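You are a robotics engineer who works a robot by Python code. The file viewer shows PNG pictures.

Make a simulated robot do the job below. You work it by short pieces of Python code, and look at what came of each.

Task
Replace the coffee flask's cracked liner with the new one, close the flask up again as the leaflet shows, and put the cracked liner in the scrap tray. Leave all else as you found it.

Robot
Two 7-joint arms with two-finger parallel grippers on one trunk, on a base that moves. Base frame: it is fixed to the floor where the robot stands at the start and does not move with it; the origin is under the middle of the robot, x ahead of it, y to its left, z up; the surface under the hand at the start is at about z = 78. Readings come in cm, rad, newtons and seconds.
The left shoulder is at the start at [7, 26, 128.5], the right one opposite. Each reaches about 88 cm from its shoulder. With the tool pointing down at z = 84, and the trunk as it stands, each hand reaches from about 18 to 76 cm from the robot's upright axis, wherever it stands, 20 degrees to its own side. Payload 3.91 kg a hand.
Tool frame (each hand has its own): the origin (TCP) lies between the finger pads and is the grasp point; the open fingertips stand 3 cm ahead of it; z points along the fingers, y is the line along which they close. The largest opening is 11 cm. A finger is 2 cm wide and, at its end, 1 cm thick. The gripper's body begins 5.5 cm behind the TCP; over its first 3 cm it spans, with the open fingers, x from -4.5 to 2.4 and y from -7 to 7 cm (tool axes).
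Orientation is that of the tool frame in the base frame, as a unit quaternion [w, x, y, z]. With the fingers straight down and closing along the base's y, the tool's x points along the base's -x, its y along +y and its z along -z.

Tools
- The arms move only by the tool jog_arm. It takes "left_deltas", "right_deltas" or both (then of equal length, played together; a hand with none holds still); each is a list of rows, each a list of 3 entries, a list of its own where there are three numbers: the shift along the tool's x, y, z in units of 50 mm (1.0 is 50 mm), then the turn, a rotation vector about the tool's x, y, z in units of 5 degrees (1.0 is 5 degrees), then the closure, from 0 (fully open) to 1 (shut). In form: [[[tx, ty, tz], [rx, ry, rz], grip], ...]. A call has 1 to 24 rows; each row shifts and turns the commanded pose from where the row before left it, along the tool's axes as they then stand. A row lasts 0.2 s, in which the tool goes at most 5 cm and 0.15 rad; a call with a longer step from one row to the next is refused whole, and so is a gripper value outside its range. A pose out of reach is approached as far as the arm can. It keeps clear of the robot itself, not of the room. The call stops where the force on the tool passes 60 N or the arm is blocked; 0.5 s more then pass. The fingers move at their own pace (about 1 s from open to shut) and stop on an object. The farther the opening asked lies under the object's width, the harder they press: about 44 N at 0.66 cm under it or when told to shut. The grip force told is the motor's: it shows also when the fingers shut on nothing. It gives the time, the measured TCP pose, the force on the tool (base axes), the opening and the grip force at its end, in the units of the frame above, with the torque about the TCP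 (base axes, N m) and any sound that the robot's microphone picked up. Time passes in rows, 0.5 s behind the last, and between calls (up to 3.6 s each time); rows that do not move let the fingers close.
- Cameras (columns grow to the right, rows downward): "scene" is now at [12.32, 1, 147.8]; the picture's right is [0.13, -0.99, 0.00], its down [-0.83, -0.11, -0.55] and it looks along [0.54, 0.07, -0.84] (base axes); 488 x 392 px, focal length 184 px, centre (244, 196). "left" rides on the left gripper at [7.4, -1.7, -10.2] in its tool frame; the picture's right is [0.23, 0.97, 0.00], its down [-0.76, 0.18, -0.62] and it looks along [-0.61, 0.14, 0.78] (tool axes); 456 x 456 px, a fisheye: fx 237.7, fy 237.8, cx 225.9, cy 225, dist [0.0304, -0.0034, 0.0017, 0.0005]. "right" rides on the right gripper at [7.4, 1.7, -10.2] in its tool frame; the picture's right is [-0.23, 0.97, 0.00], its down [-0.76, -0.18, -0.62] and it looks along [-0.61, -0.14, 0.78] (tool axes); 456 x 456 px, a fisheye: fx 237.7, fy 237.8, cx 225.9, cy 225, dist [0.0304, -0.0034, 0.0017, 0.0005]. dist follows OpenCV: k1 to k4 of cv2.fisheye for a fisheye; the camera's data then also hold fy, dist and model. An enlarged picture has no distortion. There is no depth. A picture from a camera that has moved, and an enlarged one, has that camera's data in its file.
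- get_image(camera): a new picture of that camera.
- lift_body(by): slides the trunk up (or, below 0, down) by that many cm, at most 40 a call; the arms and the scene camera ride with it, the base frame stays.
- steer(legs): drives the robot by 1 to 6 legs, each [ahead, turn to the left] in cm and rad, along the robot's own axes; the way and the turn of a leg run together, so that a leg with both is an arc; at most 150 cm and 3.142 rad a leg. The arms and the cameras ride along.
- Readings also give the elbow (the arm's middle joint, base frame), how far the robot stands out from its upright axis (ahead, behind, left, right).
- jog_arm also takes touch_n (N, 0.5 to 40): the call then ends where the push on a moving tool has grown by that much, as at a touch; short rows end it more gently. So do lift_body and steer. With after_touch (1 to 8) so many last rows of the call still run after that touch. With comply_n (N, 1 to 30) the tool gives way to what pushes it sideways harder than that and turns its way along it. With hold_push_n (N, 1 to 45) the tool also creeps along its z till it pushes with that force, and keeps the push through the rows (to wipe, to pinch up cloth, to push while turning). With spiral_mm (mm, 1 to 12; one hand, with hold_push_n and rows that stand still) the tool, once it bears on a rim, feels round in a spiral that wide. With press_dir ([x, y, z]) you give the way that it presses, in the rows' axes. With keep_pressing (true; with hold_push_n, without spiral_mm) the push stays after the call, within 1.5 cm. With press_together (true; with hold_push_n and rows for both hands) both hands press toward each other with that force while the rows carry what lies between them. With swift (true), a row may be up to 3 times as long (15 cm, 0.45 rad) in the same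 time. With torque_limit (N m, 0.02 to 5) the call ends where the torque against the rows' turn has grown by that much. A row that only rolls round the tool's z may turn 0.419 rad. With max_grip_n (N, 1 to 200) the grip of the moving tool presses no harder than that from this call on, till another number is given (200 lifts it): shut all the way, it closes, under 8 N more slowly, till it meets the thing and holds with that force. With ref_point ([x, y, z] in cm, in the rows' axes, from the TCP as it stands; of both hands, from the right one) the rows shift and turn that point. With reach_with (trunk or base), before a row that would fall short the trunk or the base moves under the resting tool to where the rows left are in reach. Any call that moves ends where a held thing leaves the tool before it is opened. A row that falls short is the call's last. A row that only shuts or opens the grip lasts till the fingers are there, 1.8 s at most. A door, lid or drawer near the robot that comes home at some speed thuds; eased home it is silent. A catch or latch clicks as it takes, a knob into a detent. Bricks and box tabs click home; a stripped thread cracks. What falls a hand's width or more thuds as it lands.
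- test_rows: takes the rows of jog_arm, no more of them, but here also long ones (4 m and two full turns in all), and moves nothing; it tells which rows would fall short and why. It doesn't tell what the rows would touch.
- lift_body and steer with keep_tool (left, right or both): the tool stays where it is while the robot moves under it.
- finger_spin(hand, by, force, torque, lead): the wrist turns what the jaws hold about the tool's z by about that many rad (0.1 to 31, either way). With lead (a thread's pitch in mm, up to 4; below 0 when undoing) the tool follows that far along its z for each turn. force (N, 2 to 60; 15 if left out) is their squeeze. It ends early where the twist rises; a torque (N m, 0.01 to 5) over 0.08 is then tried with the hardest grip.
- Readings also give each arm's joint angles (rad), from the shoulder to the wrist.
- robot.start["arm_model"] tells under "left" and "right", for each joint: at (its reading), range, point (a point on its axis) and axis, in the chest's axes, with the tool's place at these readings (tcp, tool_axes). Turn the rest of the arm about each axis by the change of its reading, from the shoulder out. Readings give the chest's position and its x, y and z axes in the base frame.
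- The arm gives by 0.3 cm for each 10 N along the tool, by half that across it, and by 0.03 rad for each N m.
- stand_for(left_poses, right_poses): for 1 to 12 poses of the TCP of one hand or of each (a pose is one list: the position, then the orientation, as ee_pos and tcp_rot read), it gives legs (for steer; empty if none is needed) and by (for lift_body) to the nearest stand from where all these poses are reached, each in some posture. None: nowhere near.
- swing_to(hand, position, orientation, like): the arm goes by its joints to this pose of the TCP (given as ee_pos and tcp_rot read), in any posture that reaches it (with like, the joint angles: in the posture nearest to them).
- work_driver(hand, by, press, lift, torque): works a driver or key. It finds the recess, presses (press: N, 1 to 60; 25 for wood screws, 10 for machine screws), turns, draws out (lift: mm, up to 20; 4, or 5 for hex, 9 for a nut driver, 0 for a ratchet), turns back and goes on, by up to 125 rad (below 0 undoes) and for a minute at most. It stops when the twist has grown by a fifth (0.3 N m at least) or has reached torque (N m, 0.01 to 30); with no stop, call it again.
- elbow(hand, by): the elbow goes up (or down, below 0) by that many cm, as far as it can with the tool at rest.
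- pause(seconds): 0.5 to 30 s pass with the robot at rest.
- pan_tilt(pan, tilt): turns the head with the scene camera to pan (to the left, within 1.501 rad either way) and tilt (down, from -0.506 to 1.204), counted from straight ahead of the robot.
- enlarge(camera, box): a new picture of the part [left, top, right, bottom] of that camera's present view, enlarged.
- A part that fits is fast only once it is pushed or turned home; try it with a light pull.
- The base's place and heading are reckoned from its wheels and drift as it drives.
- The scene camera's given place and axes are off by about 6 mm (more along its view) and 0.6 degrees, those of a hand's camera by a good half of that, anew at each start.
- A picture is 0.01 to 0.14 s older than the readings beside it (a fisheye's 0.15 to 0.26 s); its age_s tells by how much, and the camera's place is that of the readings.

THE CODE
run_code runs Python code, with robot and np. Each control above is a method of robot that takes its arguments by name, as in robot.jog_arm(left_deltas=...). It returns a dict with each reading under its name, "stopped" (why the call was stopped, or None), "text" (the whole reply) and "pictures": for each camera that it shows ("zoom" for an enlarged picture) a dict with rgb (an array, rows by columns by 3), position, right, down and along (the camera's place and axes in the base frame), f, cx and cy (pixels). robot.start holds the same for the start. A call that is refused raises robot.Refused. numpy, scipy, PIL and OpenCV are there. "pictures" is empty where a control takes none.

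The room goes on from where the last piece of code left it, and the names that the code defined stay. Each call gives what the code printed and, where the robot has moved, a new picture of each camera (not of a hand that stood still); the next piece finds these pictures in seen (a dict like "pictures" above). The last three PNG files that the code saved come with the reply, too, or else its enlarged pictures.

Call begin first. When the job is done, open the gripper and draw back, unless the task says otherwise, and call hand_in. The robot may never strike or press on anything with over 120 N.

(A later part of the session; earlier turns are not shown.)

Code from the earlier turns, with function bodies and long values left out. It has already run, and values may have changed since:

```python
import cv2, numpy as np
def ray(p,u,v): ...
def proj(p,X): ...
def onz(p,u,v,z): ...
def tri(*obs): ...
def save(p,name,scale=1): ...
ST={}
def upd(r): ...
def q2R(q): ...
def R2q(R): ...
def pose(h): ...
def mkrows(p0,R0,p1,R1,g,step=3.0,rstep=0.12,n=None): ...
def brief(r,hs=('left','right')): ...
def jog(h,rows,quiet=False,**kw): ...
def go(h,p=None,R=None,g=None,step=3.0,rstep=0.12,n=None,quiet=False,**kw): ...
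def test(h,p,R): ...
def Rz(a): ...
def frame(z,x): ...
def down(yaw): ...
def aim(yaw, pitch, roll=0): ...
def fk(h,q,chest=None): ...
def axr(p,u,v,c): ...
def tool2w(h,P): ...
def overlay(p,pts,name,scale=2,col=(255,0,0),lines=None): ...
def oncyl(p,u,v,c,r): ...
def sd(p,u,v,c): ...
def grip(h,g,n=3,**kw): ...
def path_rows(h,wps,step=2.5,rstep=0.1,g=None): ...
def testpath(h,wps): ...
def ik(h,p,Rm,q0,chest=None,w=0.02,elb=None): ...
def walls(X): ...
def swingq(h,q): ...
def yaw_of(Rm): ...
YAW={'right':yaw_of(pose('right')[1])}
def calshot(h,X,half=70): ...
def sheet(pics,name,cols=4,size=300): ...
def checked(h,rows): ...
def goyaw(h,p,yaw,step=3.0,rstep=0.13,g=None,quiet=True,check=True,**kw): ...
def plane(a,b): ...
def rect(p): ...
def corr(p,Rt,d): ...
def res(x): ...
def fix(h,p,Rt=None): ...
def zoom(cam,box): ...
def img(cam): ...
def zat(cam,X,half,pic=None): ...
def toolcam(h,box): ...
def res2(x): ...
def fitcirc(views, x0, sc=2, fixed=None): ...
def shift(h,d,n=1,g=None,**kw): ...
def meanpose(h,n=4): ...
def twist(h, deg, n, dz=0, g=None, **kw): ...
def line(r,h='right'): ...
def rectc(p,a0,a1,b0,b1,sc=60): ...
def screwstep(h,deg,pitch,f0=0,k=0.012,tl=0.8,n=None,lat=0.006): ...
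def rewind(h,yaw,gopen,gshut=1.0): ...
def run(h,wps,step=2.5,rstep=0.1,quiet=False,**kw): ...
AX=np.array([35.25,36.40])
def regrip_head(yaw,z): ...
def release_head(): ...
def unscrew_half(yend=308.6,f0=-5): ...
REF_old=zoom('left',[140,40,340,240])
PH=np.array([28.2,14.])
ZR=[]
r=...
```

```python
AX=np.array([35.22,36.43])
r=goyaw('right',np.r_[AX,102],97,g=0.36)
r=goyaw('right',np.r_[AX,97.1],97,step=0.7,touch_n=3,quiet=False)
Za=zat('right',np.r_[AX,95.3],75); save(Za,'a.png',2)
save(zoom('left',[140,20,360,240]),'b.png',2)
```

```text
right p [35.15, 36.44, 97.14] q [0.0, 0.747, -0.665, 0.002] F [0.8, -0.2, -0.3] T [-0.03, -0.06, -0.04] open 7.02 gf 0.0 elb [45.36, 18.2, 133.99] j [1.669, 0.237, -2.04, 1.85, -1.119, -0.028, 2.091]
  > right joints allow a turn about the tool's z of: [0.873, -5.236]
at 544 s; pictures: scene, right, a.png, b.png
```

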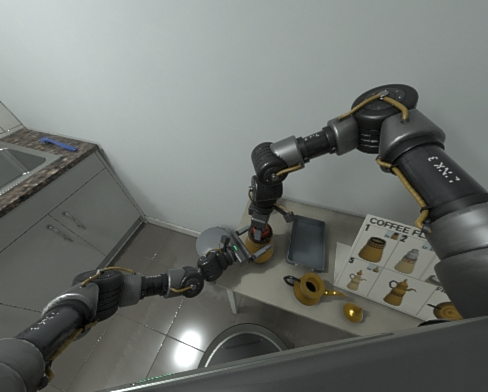

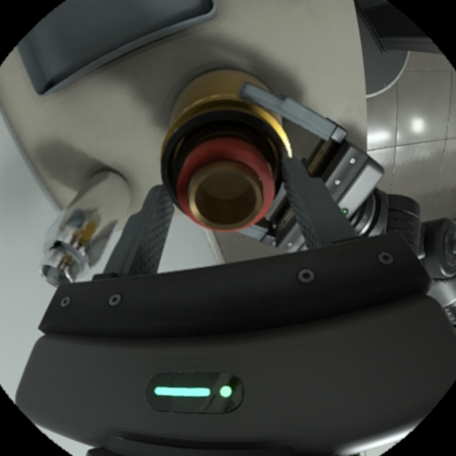

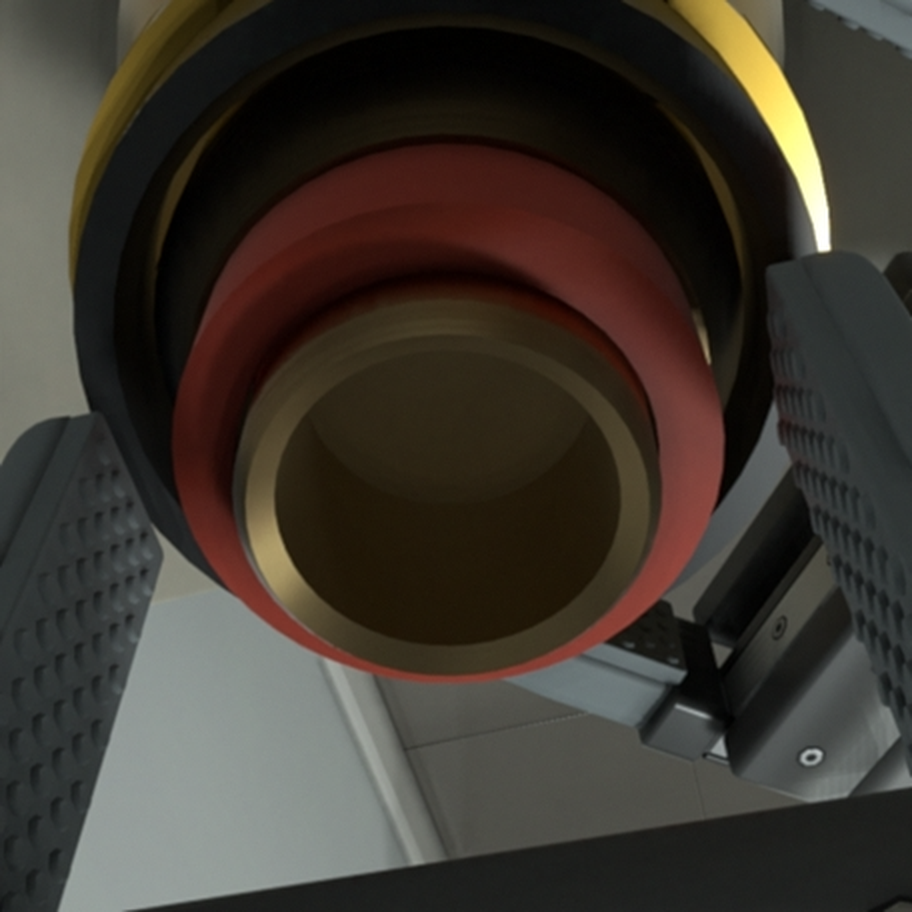

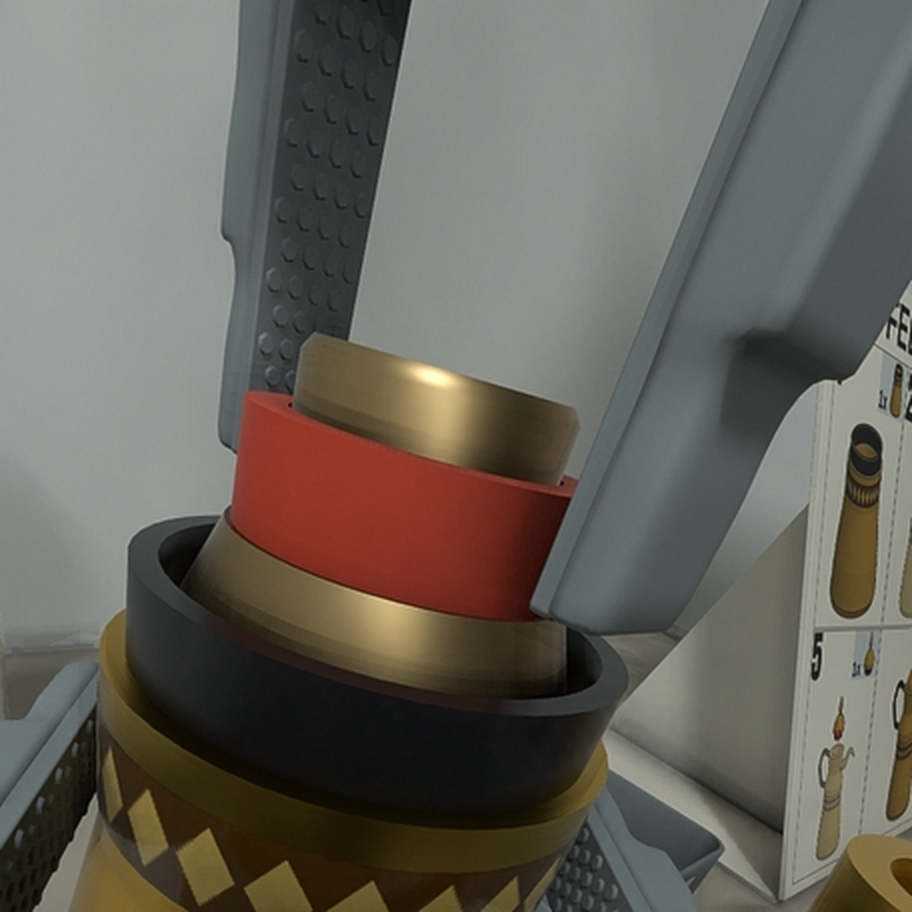

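```python
x,e=fitcirc([(Za,[(275,495),(621,495),(448,350),(448,645)])],[35.2,36.4,96,1.7],fixed={2:96.0}); p,Rm=pose('right'); print(x,e,Rm.T@(x[:3]-p))
d=x[:3]-p; d[2]=0
r=shift('right',d,1,quiet=True)
r=grip('right',1.0,6,max_grip_n=18,quiet=True); line(r)
RING_p0=pose('right')
RING_img=zoom('right',[150,110,300,260])
r=shift('right',[0,0,0.9],9,touch_n=6,quiet=True); line(r)
r=upd(robot.pause(seconds=1)); line(r)
save(zoom('left',[140,20,360,240]),'b.png',2)
```

```text
[35.263 36.343 96.     1.66 ] [-0. -0.  0.  0.] [ 0.106 -0.098  1.141]
yaw 96.6 p [35.37, 36.39, 97.12] F [-1.1, 0.1, -0.2] T [-0.03, -0.02, 0.0] op 5.44 gf 15.9| other F [1.1, -0.7, 0.0] Tz 0.08 []
yaw 96.6 p [35.29, 36.43, 97.99] F [0.4, 0.7, -0.4] T [-0.01, 0.02, 0.02] op 5.44 gf 15.8| other F [-0.8, 0.7, -0.1] Tz 0.02 []
yaw 96.6 p [35.28, 36.43, 97.99] F [-1.1, -0.4, 0.7] T [0.03, 0.04, 0.0] op 5.44 gf 16.4| other F [1.7, 0.9, 0.2] Tz 0.08 []
at 551 s; pictures: scene, right, b.png
```

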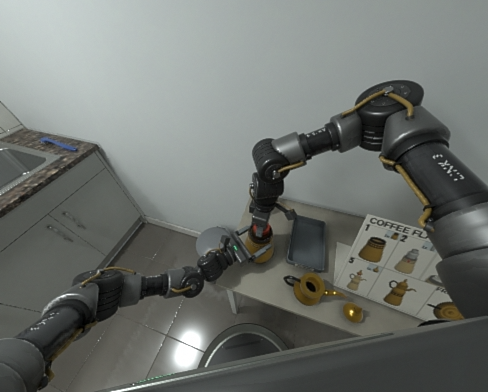

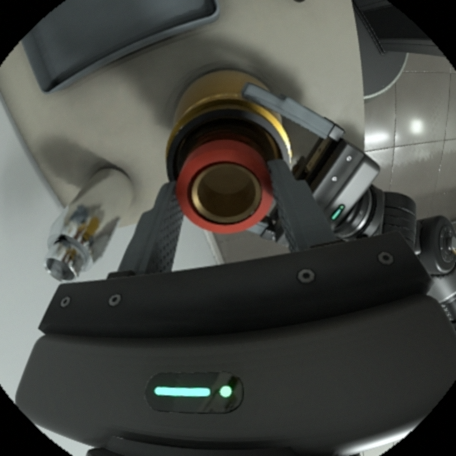

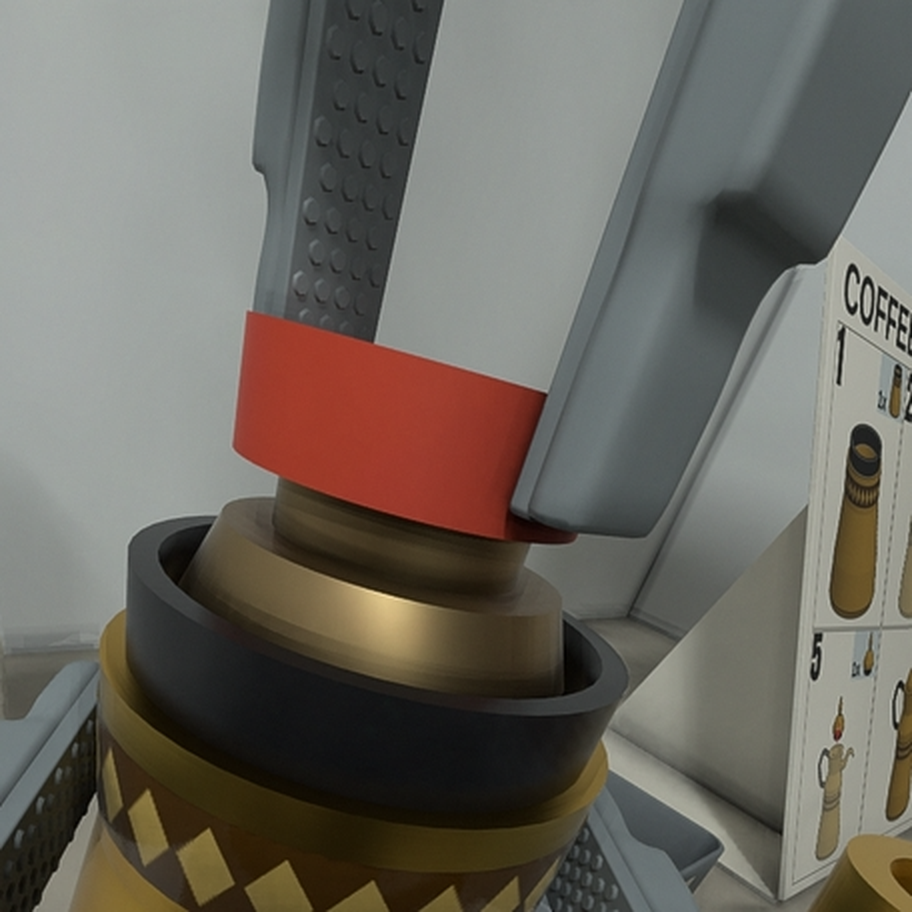

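```python
r=shift('right',[0,0,2],8,touch_n=5,quiet=True); line(r)
r=shift('right',[0,0,3],3,quiet=True); line(r)
RING_img2=zoom('right',[150,110,300,260]); RING_pose2=pose('right'); save(RING_img2,'a.png',2)
PR=np.array([55.,32.])
r=run('right',[([46,31.5,103],down(97)),([PR[0],PR[1],100],down(97))],step=2)
print(fk('right',ST['right_joint angles'])[2], walls(fk('right',ST['right_joint angles'])[2]))
r=run('right',[([PR[0],PR[1],88],down(97))],step=1.2,touch_n=4)
save(zat('scene',[54,36,90],45),'b.png',2)
```

```text
yaw 96.6 p [35.38, 36.34, 100.04] F [-0.4, -0.2, -0.6] T [0.03, 0.03, 0.0] op 5.44 gf 16.3| other F [-0.4, 1.3, -0.2] Tz -0.06 []
yaw 96.6 p [35.43, 36.36, 103.0] F [0.3, 0.4, 0.4] T [0.01, -0.02, 0.01] op 5.44 gf 15.7| other F [1.6, 0.1, -0.4] Tz 0.04 []
right p [54.82, 31.82, 100.17] q [-0.001, 0.748, -0.664, -0.001] F [-0.1, 0.0, -0.4] T [0.05, 0.02, 0.01] open 5.44 gf 15.4 elb [48.18, 10.74, 136.13] j [1.74, 0.433, -2.149, 1.393, -1.094, 0.236, 1.478]
  > right joints allow a turn about the tool's z of: [1.571, -4.538]
[[  7.186   7.183 131.918]
 [ 11.416   1.307 131.918]
 [ 22.442   3.382 133.647]
 [ 47.905  10.918 136.201]
 [ 52.879  31.687 126.607]
 [ 54.707  31.75  119.066]
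 [ 54.714  31.756 113.566]] (np.float64(12.9403834185605), np.float64(46.72519654016513))
right p [55.18, 32.1, 87.8] q [-0.002, 0.747, -0.665, 0.0] F [0.1, 1.1, -0.6] T [0.05, -0.01, 0.02] open 5.44 gf 15.7 elb [46.86, 13.65, 127.59] j [1.496, 0.351, -2.201, 1.155, -0.93, 0.178, 1.395]
  > right joints allow a turn about the tool's z of: [1.92, -4.538]
at 562 s; pictures: scene, right, left, a.png, b.png
```

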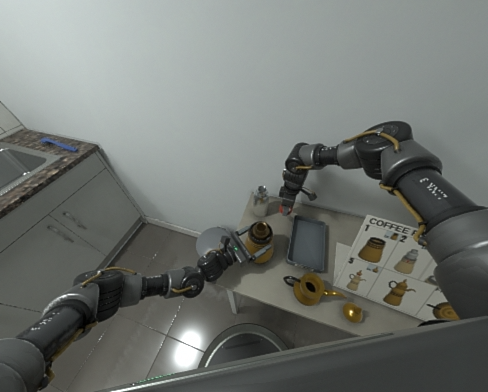

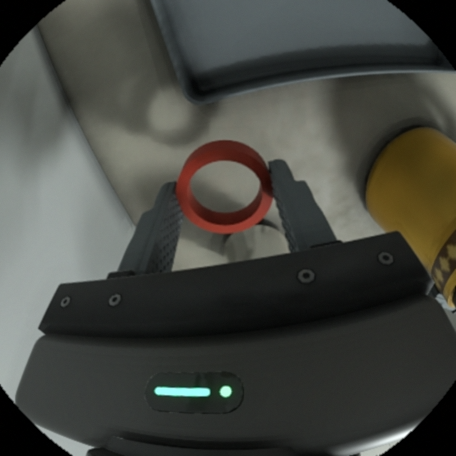

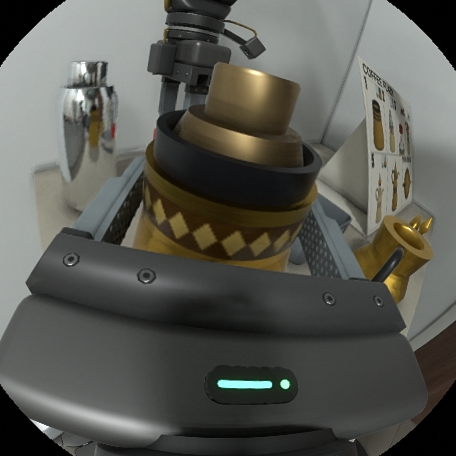

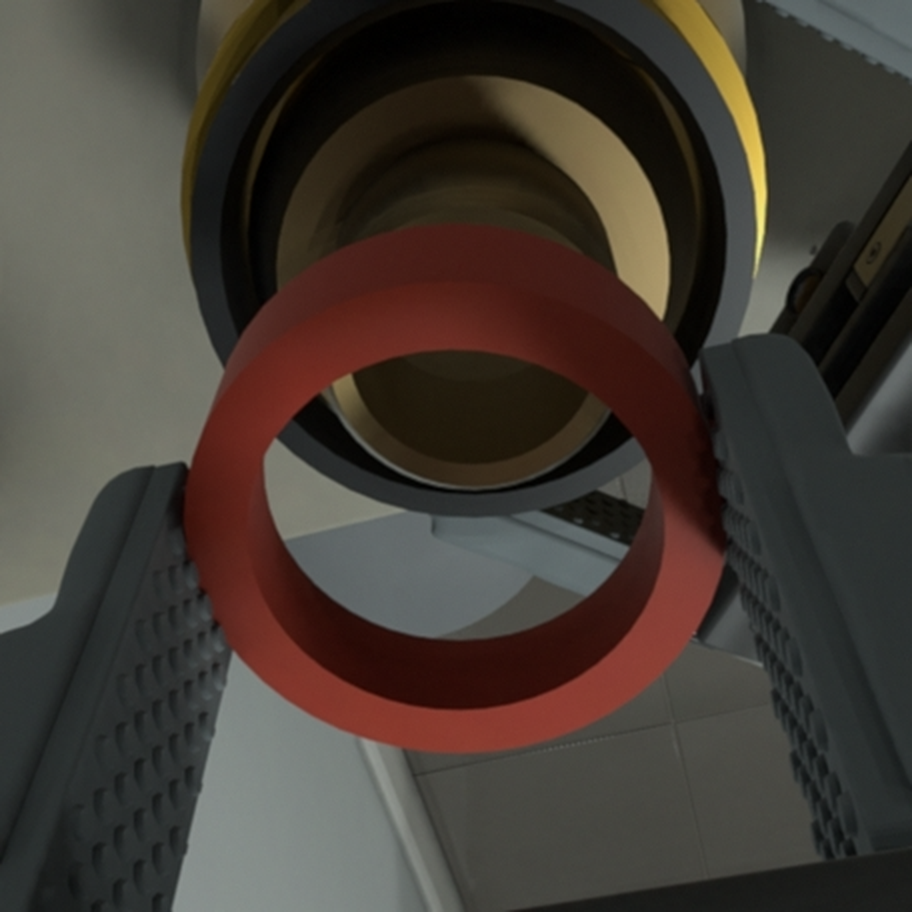

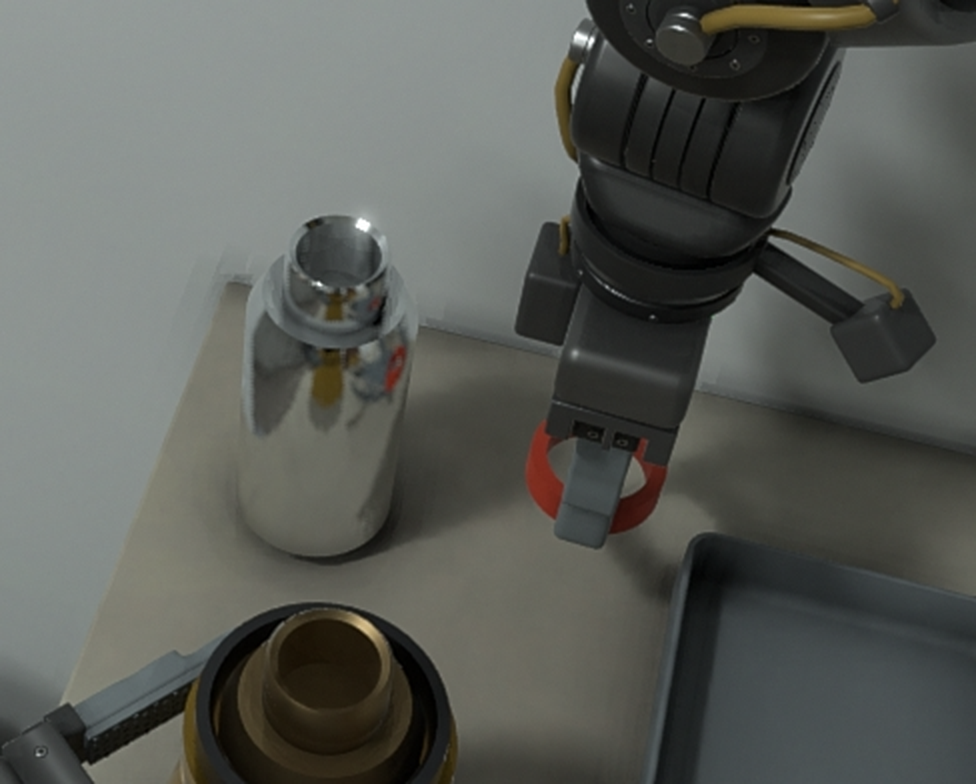

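```python
r=run('right',[([PR[0],PR[1],82.2],down(97))],step=1.0,touch_n=4)
if not r['stopped']: r=shift('right',[0,0,-1.5],14,touch_n=3)
PR_pose=pose('right')
if r['stopped'] and PR_pose[0][2]<81.8:
    r=grip('right',0.38,4,quiet=True)
    PR_img=zoom('right',[150,110,300,260])
    r=run('right',[([PR[0],PR[1],86],down(97))],step=1.0,touch_n=4,quiet=True)
    r=run('right',[([PR[0]-1,PR[1]-1,102],down(97))],step=2.5)
```

```text
right p [55.06, 31.91, 82.19] q [0.002, 0.749, -0.662, -0.001] F [-0.5, -0.6, -0.8] T [0.04, 0.03, 0.04] open 5.44 gf 16.2 elb [45.58, 15.03, 122.74] j [1.36, 0.297, -2.189, 0.972, -0.89, 0.187, 1.304]
  > right joints allow a turn about the tool's z of: [6.283, -4.538]
STOPPED: stopped in row 10 (right hand): the force on the tool changed by as much as was asked; the commanded pose now lies on the row's line, as far along as the tool got
right p [54.99, 31.9, 81.37] q [0.002, 0.749, -0.662, -0.001] F [-0.3, -0.7, 0.6] T [0.0, -0.03, 0.0] open 5.44 gf 15.7 elb [45.31, 15.35, 121.86] j [1.342, 0.288, -2.189, 0.949, -0.881, 0.188, 1.295]
  > right joints allow a turn about the tool's z of: [6.283, -4.538]
  > stopped in row 10 (right hand): the force on the tool changed by as much as was asked; the commanded pose now lies on the row's line, as far along as the tool got
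right p [54.1, 31.2, 101.84] q [0.001, 0.749, -0.662, 0.0] F [0.1, -0.5, 1.0] T [0.02, -0.03, 0.01] open 6.85 gf 0.3 elb [48.56, 9.53, 136.45] j [1.721, 0.476, -2.039, 1.435, -1.194, 0.185, 1.461]
  > right joints allow a turn about the tool's z of: [1.571, -4.712]
at 573 s; pictures: scene, right, left, 654_zoom.png
```

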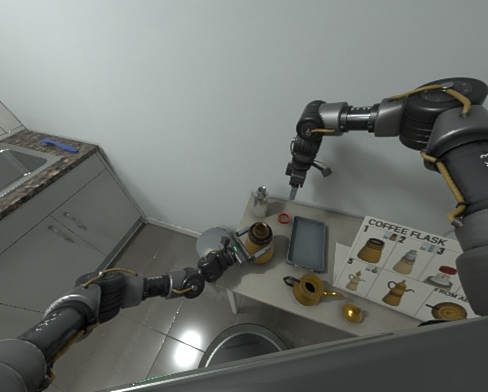

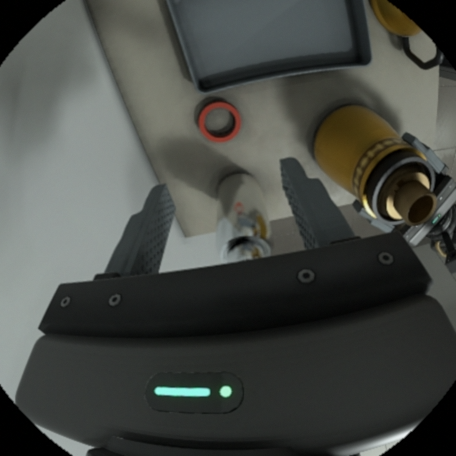

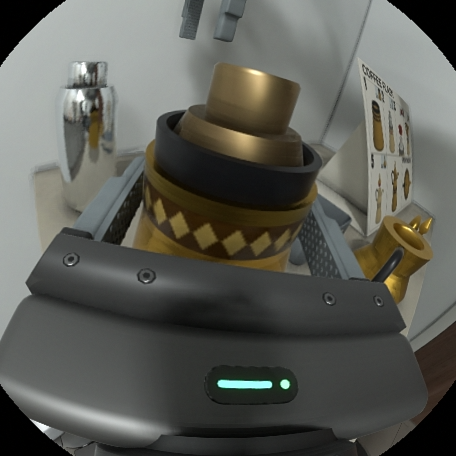

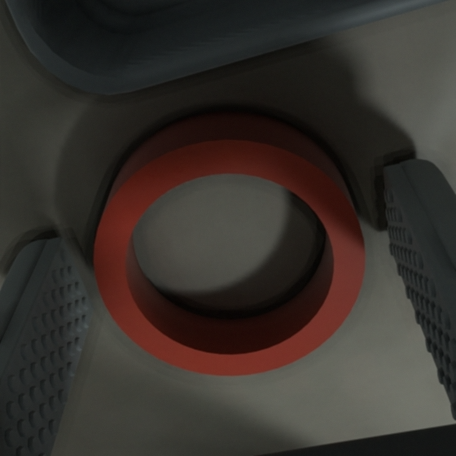

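```python
r=goyaw('right',np.r_[AX,103],170,g=0.48)
r=goyaw('right',np.r_[AX,97.1],170,step=0.7,touch_n=3,quiet=False)
Za=zat('right',np.r_[AX,95.5],75); save(Za,'a.png',2)
REF_old2=zoom('left',[140,20,360,240]); save(REF_old2,'b.png',2)
```

```text
right p [35.38, 36.29, 97.0] q [0.001, 0.996, -0.085, -0.001] F [-1.0, 0.0, -0.8] T [-0.01, 0.02, -0.01] open 5.68 gf 0.1 elb [45.39, 18.04, 134.61] j [1.686, 0.232, -2.068, 1.855, -1.089, -0.016, 0.812]
  > right joints allow a turn about the tool's z of: [2.269, -3.84]
at 578 s; pictures: scene, right, a.png, b.png
```

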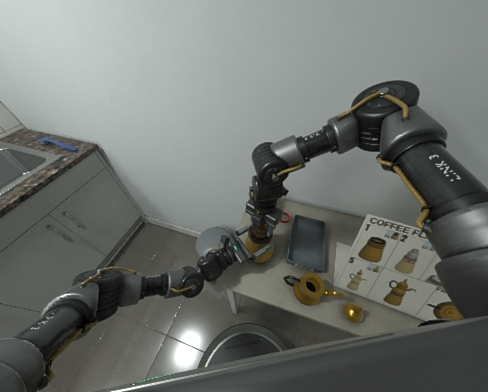

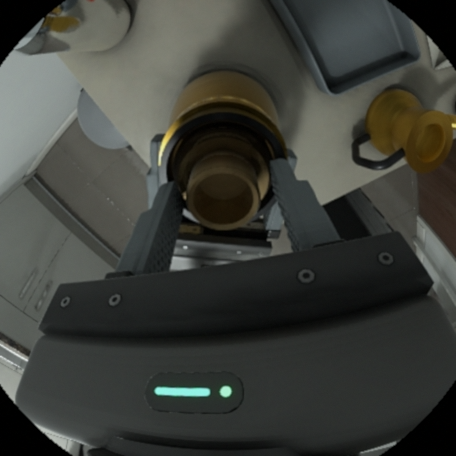

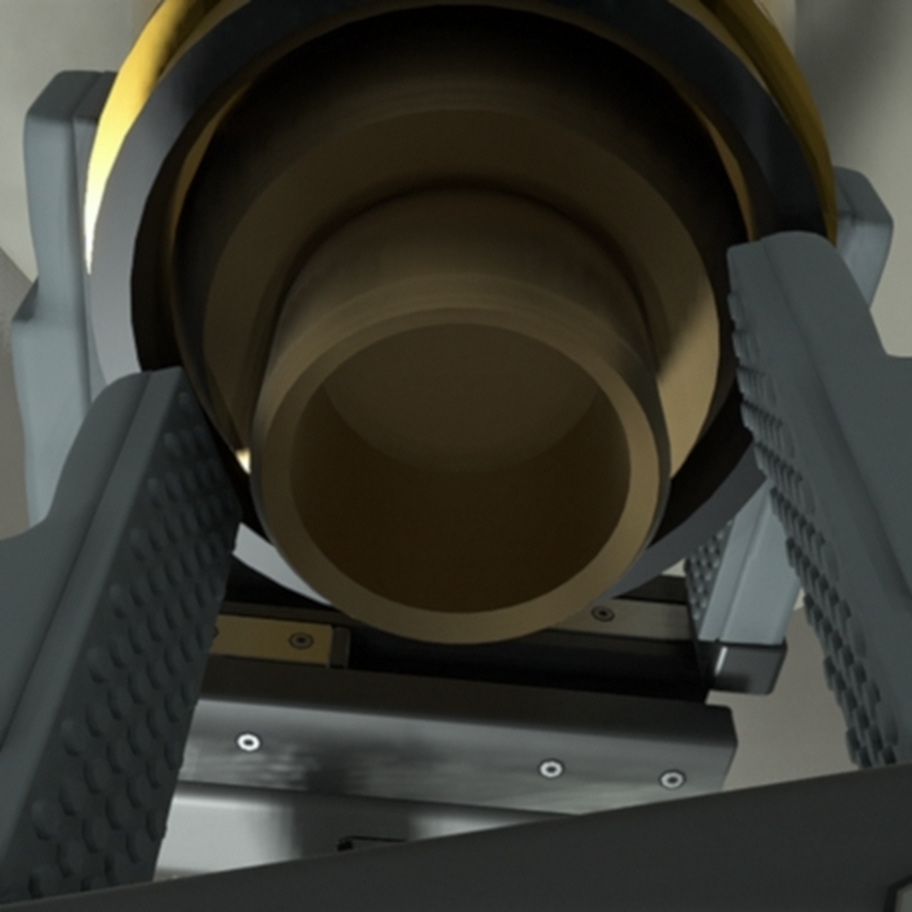

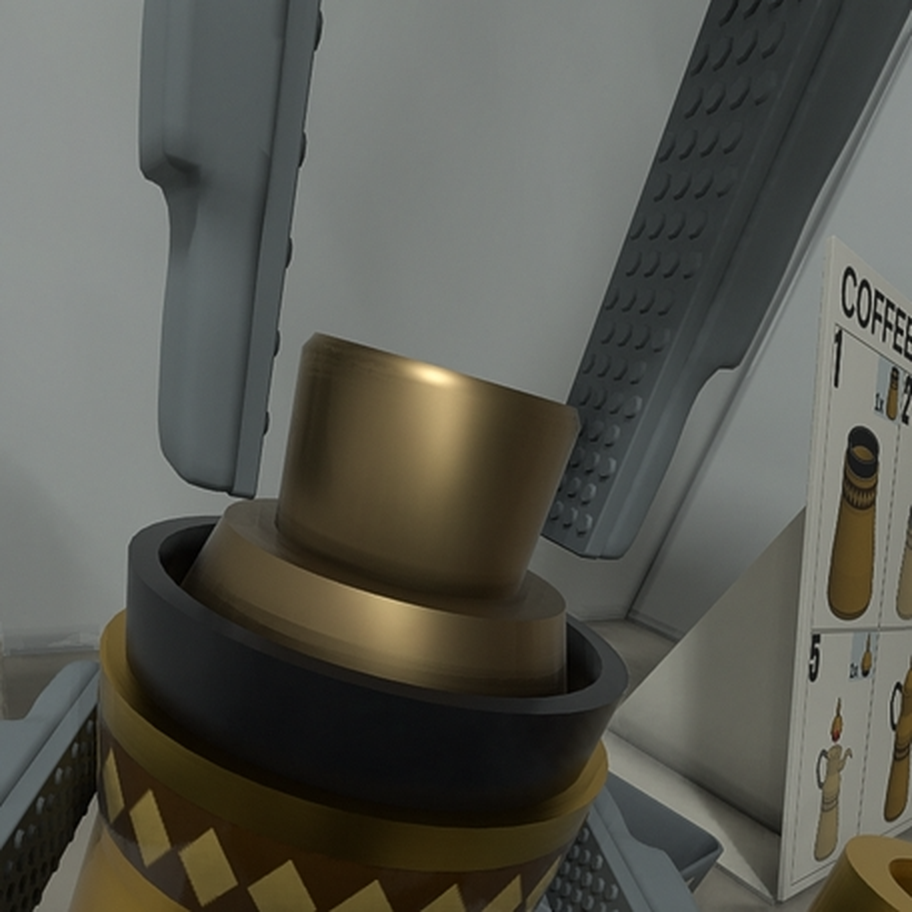

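```python
x,e=fitcirc([(Za,[(290,470),(631,470),(460,323),(460,613)])],[35.2,36.4,96,1.7],fixed={2:96.0}); p,Rm=pose('right'); print(x,e,Rm.T@(x[:3]-p))
d=x[:3]-p; d[2]=0.05
r=shift('right',d,1,quiet=True)
r=grip('right',1.0,6,max_grip_n=22,quiet=True); line(r)
OL_p0=pose('right'); OL_img=zoom('right',[150,110,300,260])
r=shift('right',[0,0,1.5],8,touch_n=7,quiet=True); line(r)
OL_track=[]
for i in range(5):
    if r['stopped']: break
    r=shift('right',[0,0,3],6,touch_n=5,quiet=True); line(r); OL_track.append(pose('right'))
    if i==3: save(img('left'),'a.png',2)
save(img('left'),'b.png',2)
```

```text
[35.443 36.317 96.     1.637] [-0. -0.  0.  0.] [ 0.059 -0.04   1.   ]
yaw 170.2 p [35.29, 36.34, 97.08] F [0.1, 0.6, -0.5] T [0.05, 0.0, -0.02] op 4.13 gf 18.8| other F [0.0, 0.8, 0.0] Tz 0.0 []
yaw 170.2 p [35.25, 36.31, 98.55] F [0.0, -0.2, -3.3] T [-0.01, 0.0, 0.0] op 4.13 gf 19.1| other F [-0.6, 0.1, -0.1] Tz -0.05 []
yaw 170.2 p [35.3, 36.31, 101.46] F [0.4, 0.9, -2.3] T [-0.01, 0.05, 0.01] op 4.13 gf 19.0| other F [-0.3, 0.3, -0.1] Tz 0.03 []
yaw 170.2 p [35.33, 36.4, 104.73] F [-0.2, 0.5, -2.7] T [0.04, 0.04, 0.02] op 4.13 gf 18.8| other F [-0.6, 1.2, 0.9] Tz 0.04 []
yaw 170.2 p [35.25, 36.49, 107.66] F [0.2, -0.5, -1.5] T [0.0, 0.01, 0.0] op 4.13 gf 18.8| other F [-0.4, -0.3, -0.5] Tz 0.06 []
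yaw 170.2 p [35.37, 36.42, 110.56] F [-0.1, 0.1, -1.3] T [0.0, -0.03, 0.04] op 4.13 gf 18.8| other F [-1.5, 1.1, 0.3] Tz -0.06 []
yaw 170.2 p [35.35, 36.28, 113.53] F [-0.6, -0.6, -1.6] T [-0.03, -0.01, 0.02] op 4.13 gf 18.6| other F [0.2, 0.6, 0.5] Tz 0.0 []
at 591 s; pictures: scene, right, a.png, b.png
```

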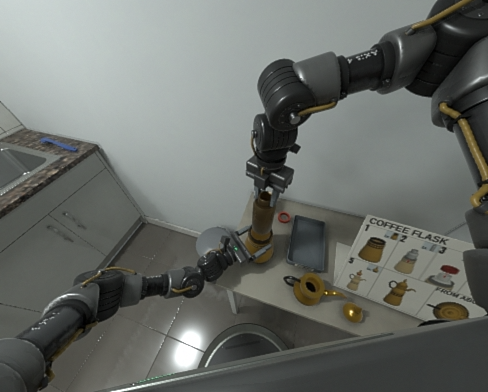

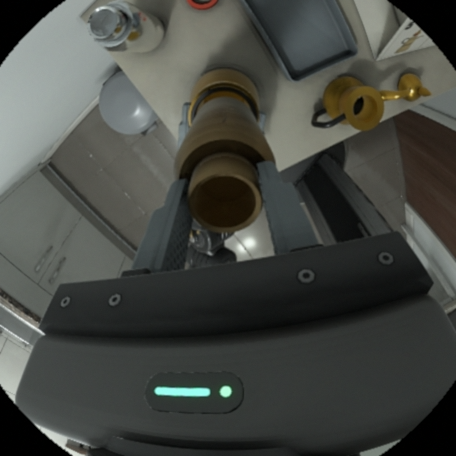

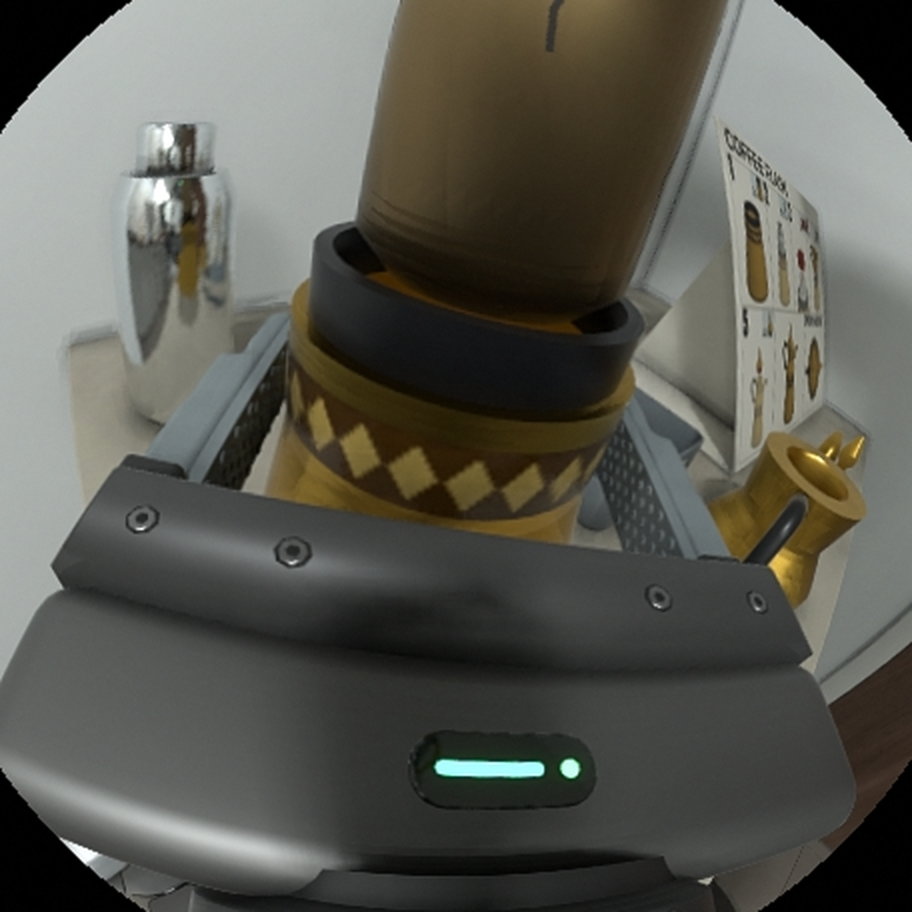

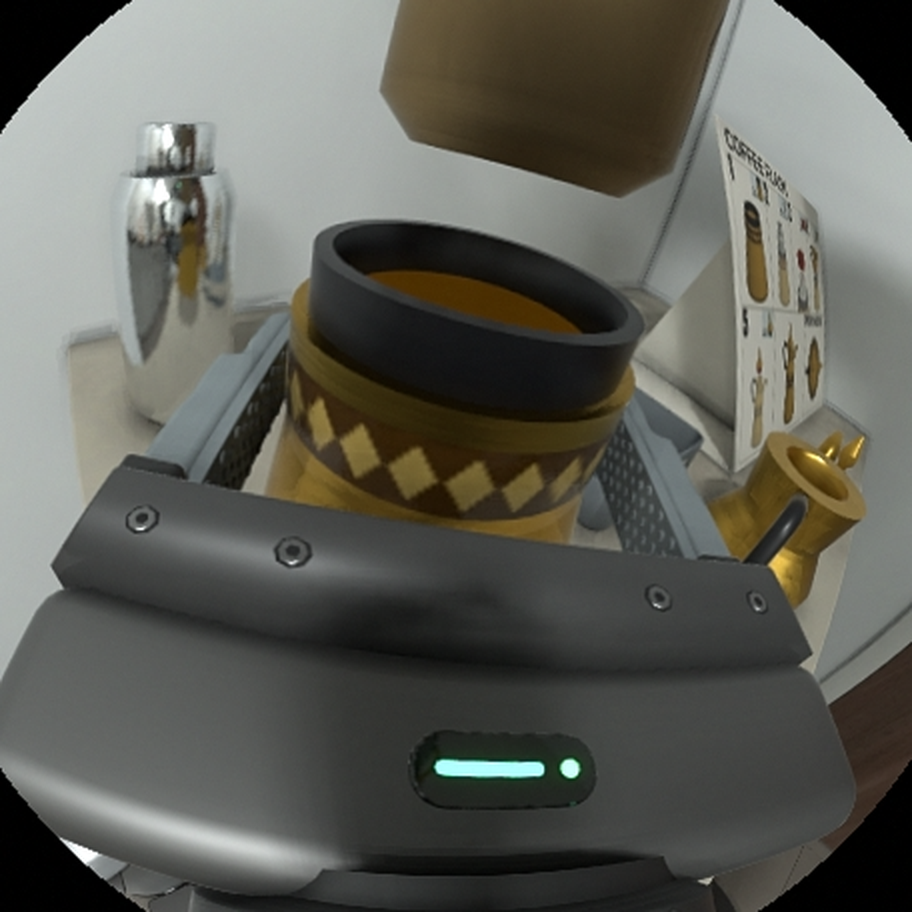

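```python
OL_left=img('left'); OL_top=pose('right')
PO=np.array([44.7,44.7])
r=run('right',[([PO[0],PO[1],113.5],down(170))],step=1.5,touch_n=4)
r=run('right',[([PO[0],PO[1],104],down(170))],step=1.0,touch_n=3)
save(zat('left',[48,44.5,90],90),'a.png',2)
save(zat('scene',[46,43,88],40),'b.png',2)
```

```text
right p [44.82, 44.69, 113.51] q [0.0, 0.996, -0.089, 0.003] F [0.8, 0.2, -1.9] T [-0.01, 0.0, 0.0] open 4.13 gf 18.5 elb [41.23, 20.88, 145.13] j [1.962, 0.112, -2.054, 1.356, -1.227, 0.466, 0.461]
  > right joints allow a turn about the tool's z of: [2.618, -3.665]
right p [44.45, 44.76, 104.17] q [-0.001, 0.996, -0.088, -0.003] F [-0.9, 0.2, -1.4] T [-0.01, -0.04, 0.0] open 4.13 gf 19.1 elb [42.48, 22.03, 139.01] j [1.796, 0.105, -2.096, 1.34, -1.122, 0.335, 0.482]
  > right joints allow a turn about the tool's z of: [2.618, -3.665]
at 601 s; pictures: scene, right, a.png, b.png
```

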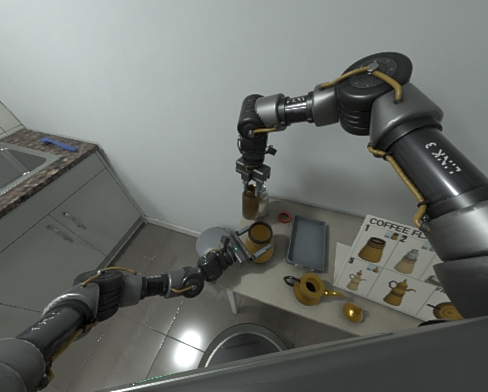

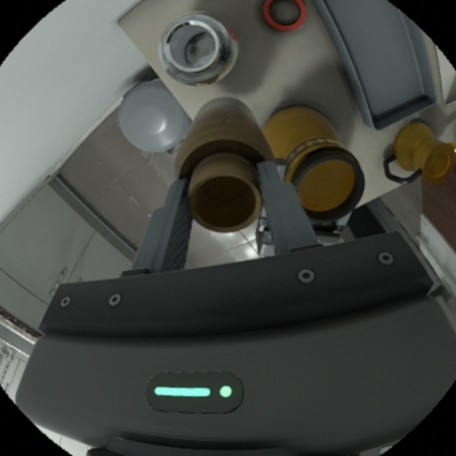

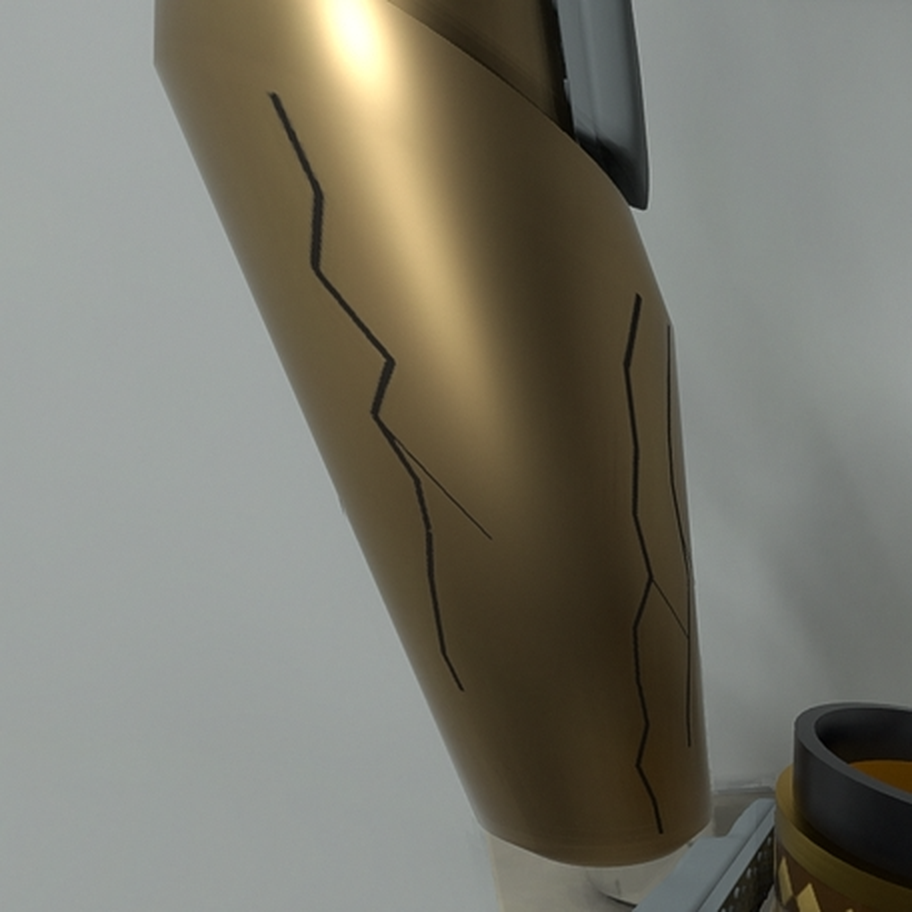

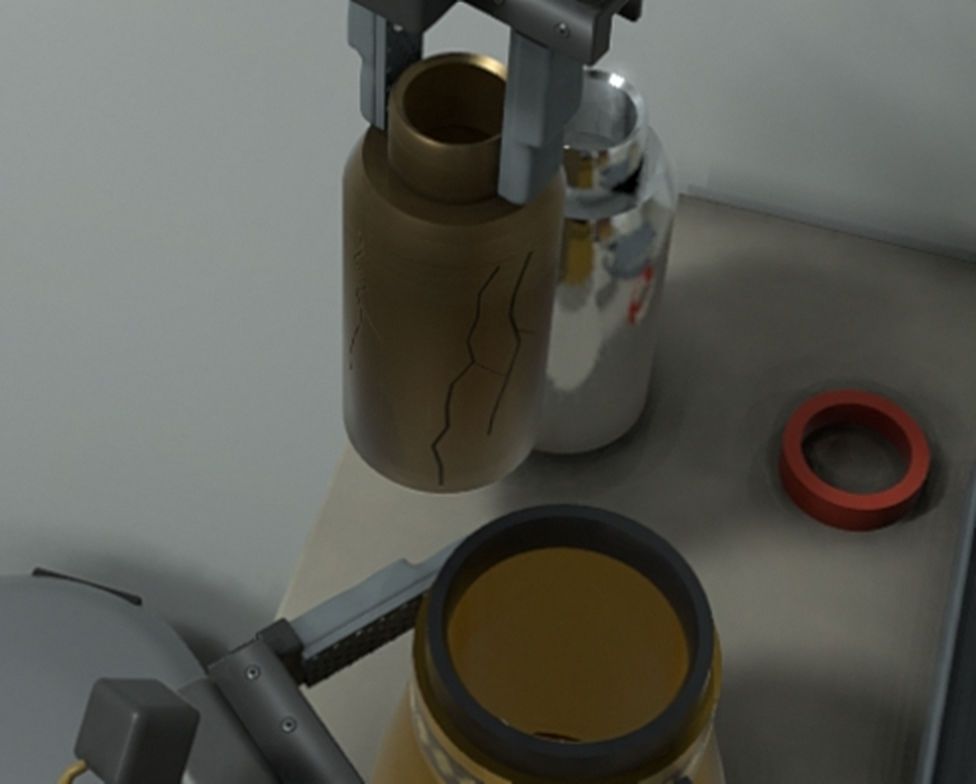

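```python
P=img('right'); print(onz(P,117,21,78),onz(P,190,117,78),onz(P,160,80,78))
r=run('right',[([PO[0],PO[1],96.6],down(170))],step=0.8,touch_n=3)
if not r['stopped']: r=shift('right',[0,0,-1.6],16,touch_n=3)
PO_pose=pose('right')
save(zat('scene',[46,43,86],40),'b.png',2)
```

```text
[64.064 52.886 78.   ] [45.67  50.116 78.   ] [52.748 51.507 78.   ]
right p [44.82, 44.73, 96.33] q [0.001, 0.996, -0.084, 0.001] F [-0.5, -0.3, -2.0] T [0.01, 0.03, 0.01] open 4.13 gf 18.9 elb [42.46, 23.49, 133.33] j [1.653, 0.077, -2.147, 1.246, -1.051, 0.248, 0.433]
  > right joints allow a turn about the tool's z of: [2.793, -3.665]
STOPPED: stopped in row 9 (right hand): the force on the tool changed by as much as was asked; the commanded pose now lies on the row's line, as far along as the tool got
right p [44.81, 44.73, 95.86] q [0.001, 0.996, -0.084, 0.001] F [0.1, -0.4, -1.5] T [0.0, 0.03, 0.0] open 4.13 gf 19.1 elb [42.43, 23.4, 132.93] j [1.642, 0.075, -2.149, 1.237, -1.047, 0.244, 0.429]
  > right joints allow a turn about the tool's z of: [2.793, -3.665]
  > stopped in row 9 (right hand): the force on the tool changed by as much as was asked; the commanded pose now lies on the row's line, as far along as the tool got
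at 607 s; pictures: scene, right, b.png
```

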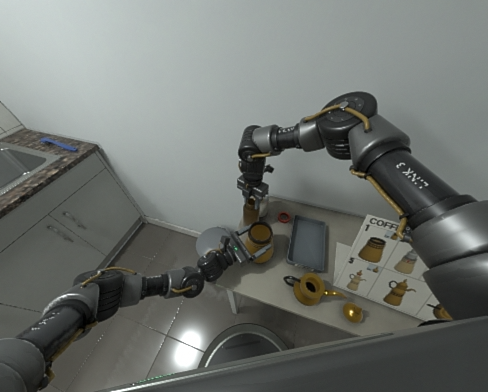

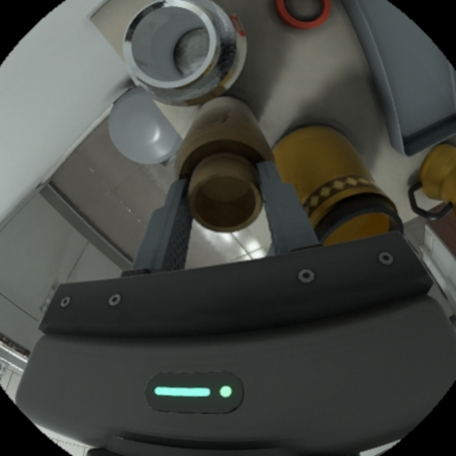

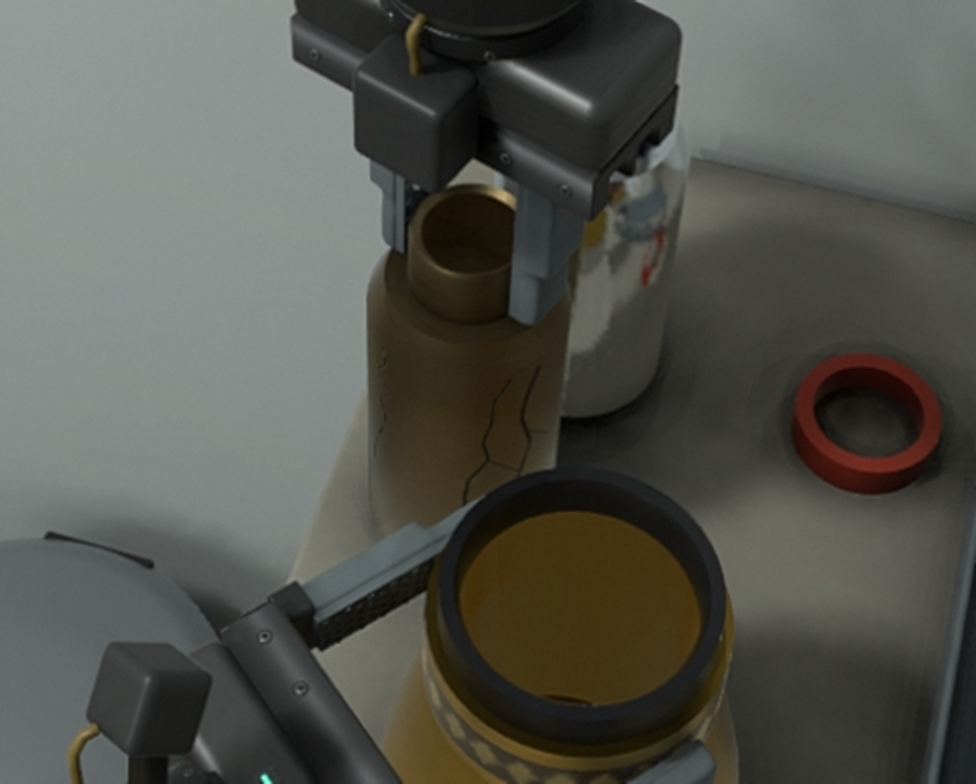

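```python
r=shift('right',[0,0,-0.06],1,quiet=True); line(r)
r=grip('right',0.58,3,quiet=True); line(r)
r=grip('right',0.48,3,quiet=True); line(r)
r=shift('right',[0,0,6],8,touch_n=3,quiet=True); line(r)
r=goyaw('right',np.r_[AX+6.0*np.array([np.cos(np.radians(170)),np.sin(np.radians(170))])+[0.3,1.7],106],170)
Za=zat('right',np.r_[AX,85],60); save(Za,'a.png',2)
```

```text
yaw 170.4 p [44.79, 44.73, 95.85] F [0.7, 0.2, 1.8] T [0.0, -0.09, 0.01] op 4.13 gf 18.7| other F [-0.2, 1.6, 1.6] Tz -0.1 []
yaw 170.4 p [44.8, 44.66, 95.74] F [-0.5, 0.6, -0.1] T [0.0, -0.02, 0.0] op 4.6 gf 0.1| other F [0.1, 0.3, -0.4] Tz 0.08 []
yaw 170.4 p [44.83, 44.64, 95.78] F [0.0, -0.4, 0.4] T [-0.02, 0.0, 0.0] op 5.71 gf 0.0| other F [1.0, 0.9, 0.3] Tz 0.09 []
yaw 170.4 p [44.53, 44.71, 101.74] F [-0.6, -0.1, 0.4] T [0.01, 0.02, -0.07] op 5.71 gf 0.1| other F [-0.8, 1.1, 0.0] Tz -0.03 []
at 613 s; pictures: scene, right, a.png
```

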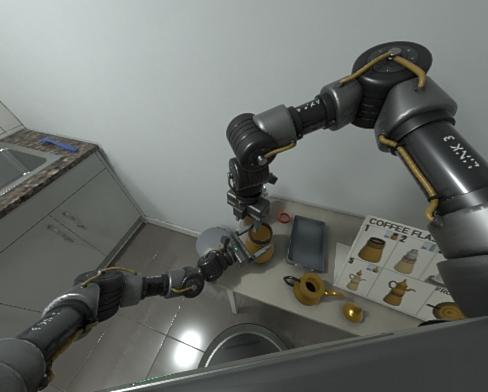

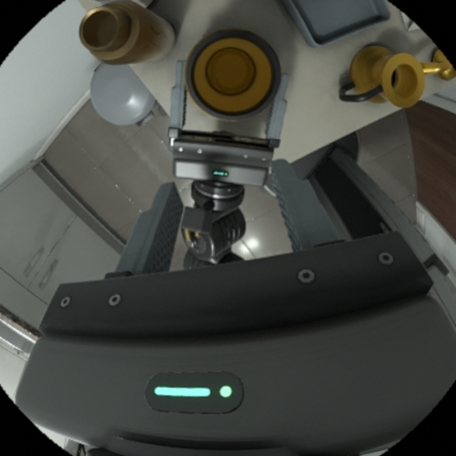

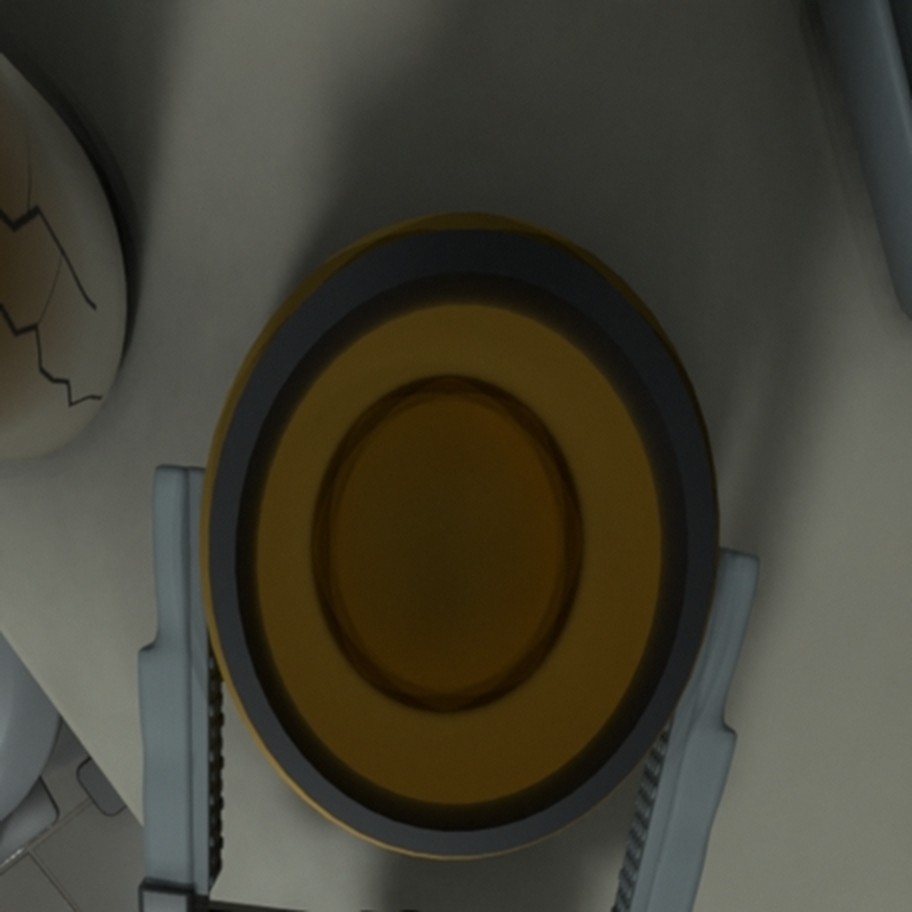

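```python
x,e=fitcirc([(Za,[(237,550),(686,550),(460,272),(460,831)])],[35.2,36.4,93,3.85],fixed={2:93.0}); print('body bore',x,e)
NLc=np.array([53.15,43.79])
r=goyaw('right',np.r_[NLc,102],170,step=2.5)
r=goyaw('right',np.r_[NLc,98.5],170,step=1.0,touch_n=3)
Zb=zat('right',np.r_[NLc,94.5],70); save(Zb,'a.png',2); print(ST['right_ee_pos'])
```

```text
body bore [34.943 36.418 93.     3.822] [-0.01 -0.01  0.02  0.01]
[52.93, 43.79, 98.61]
at 618 s; pictures: scene, right, a.png
```

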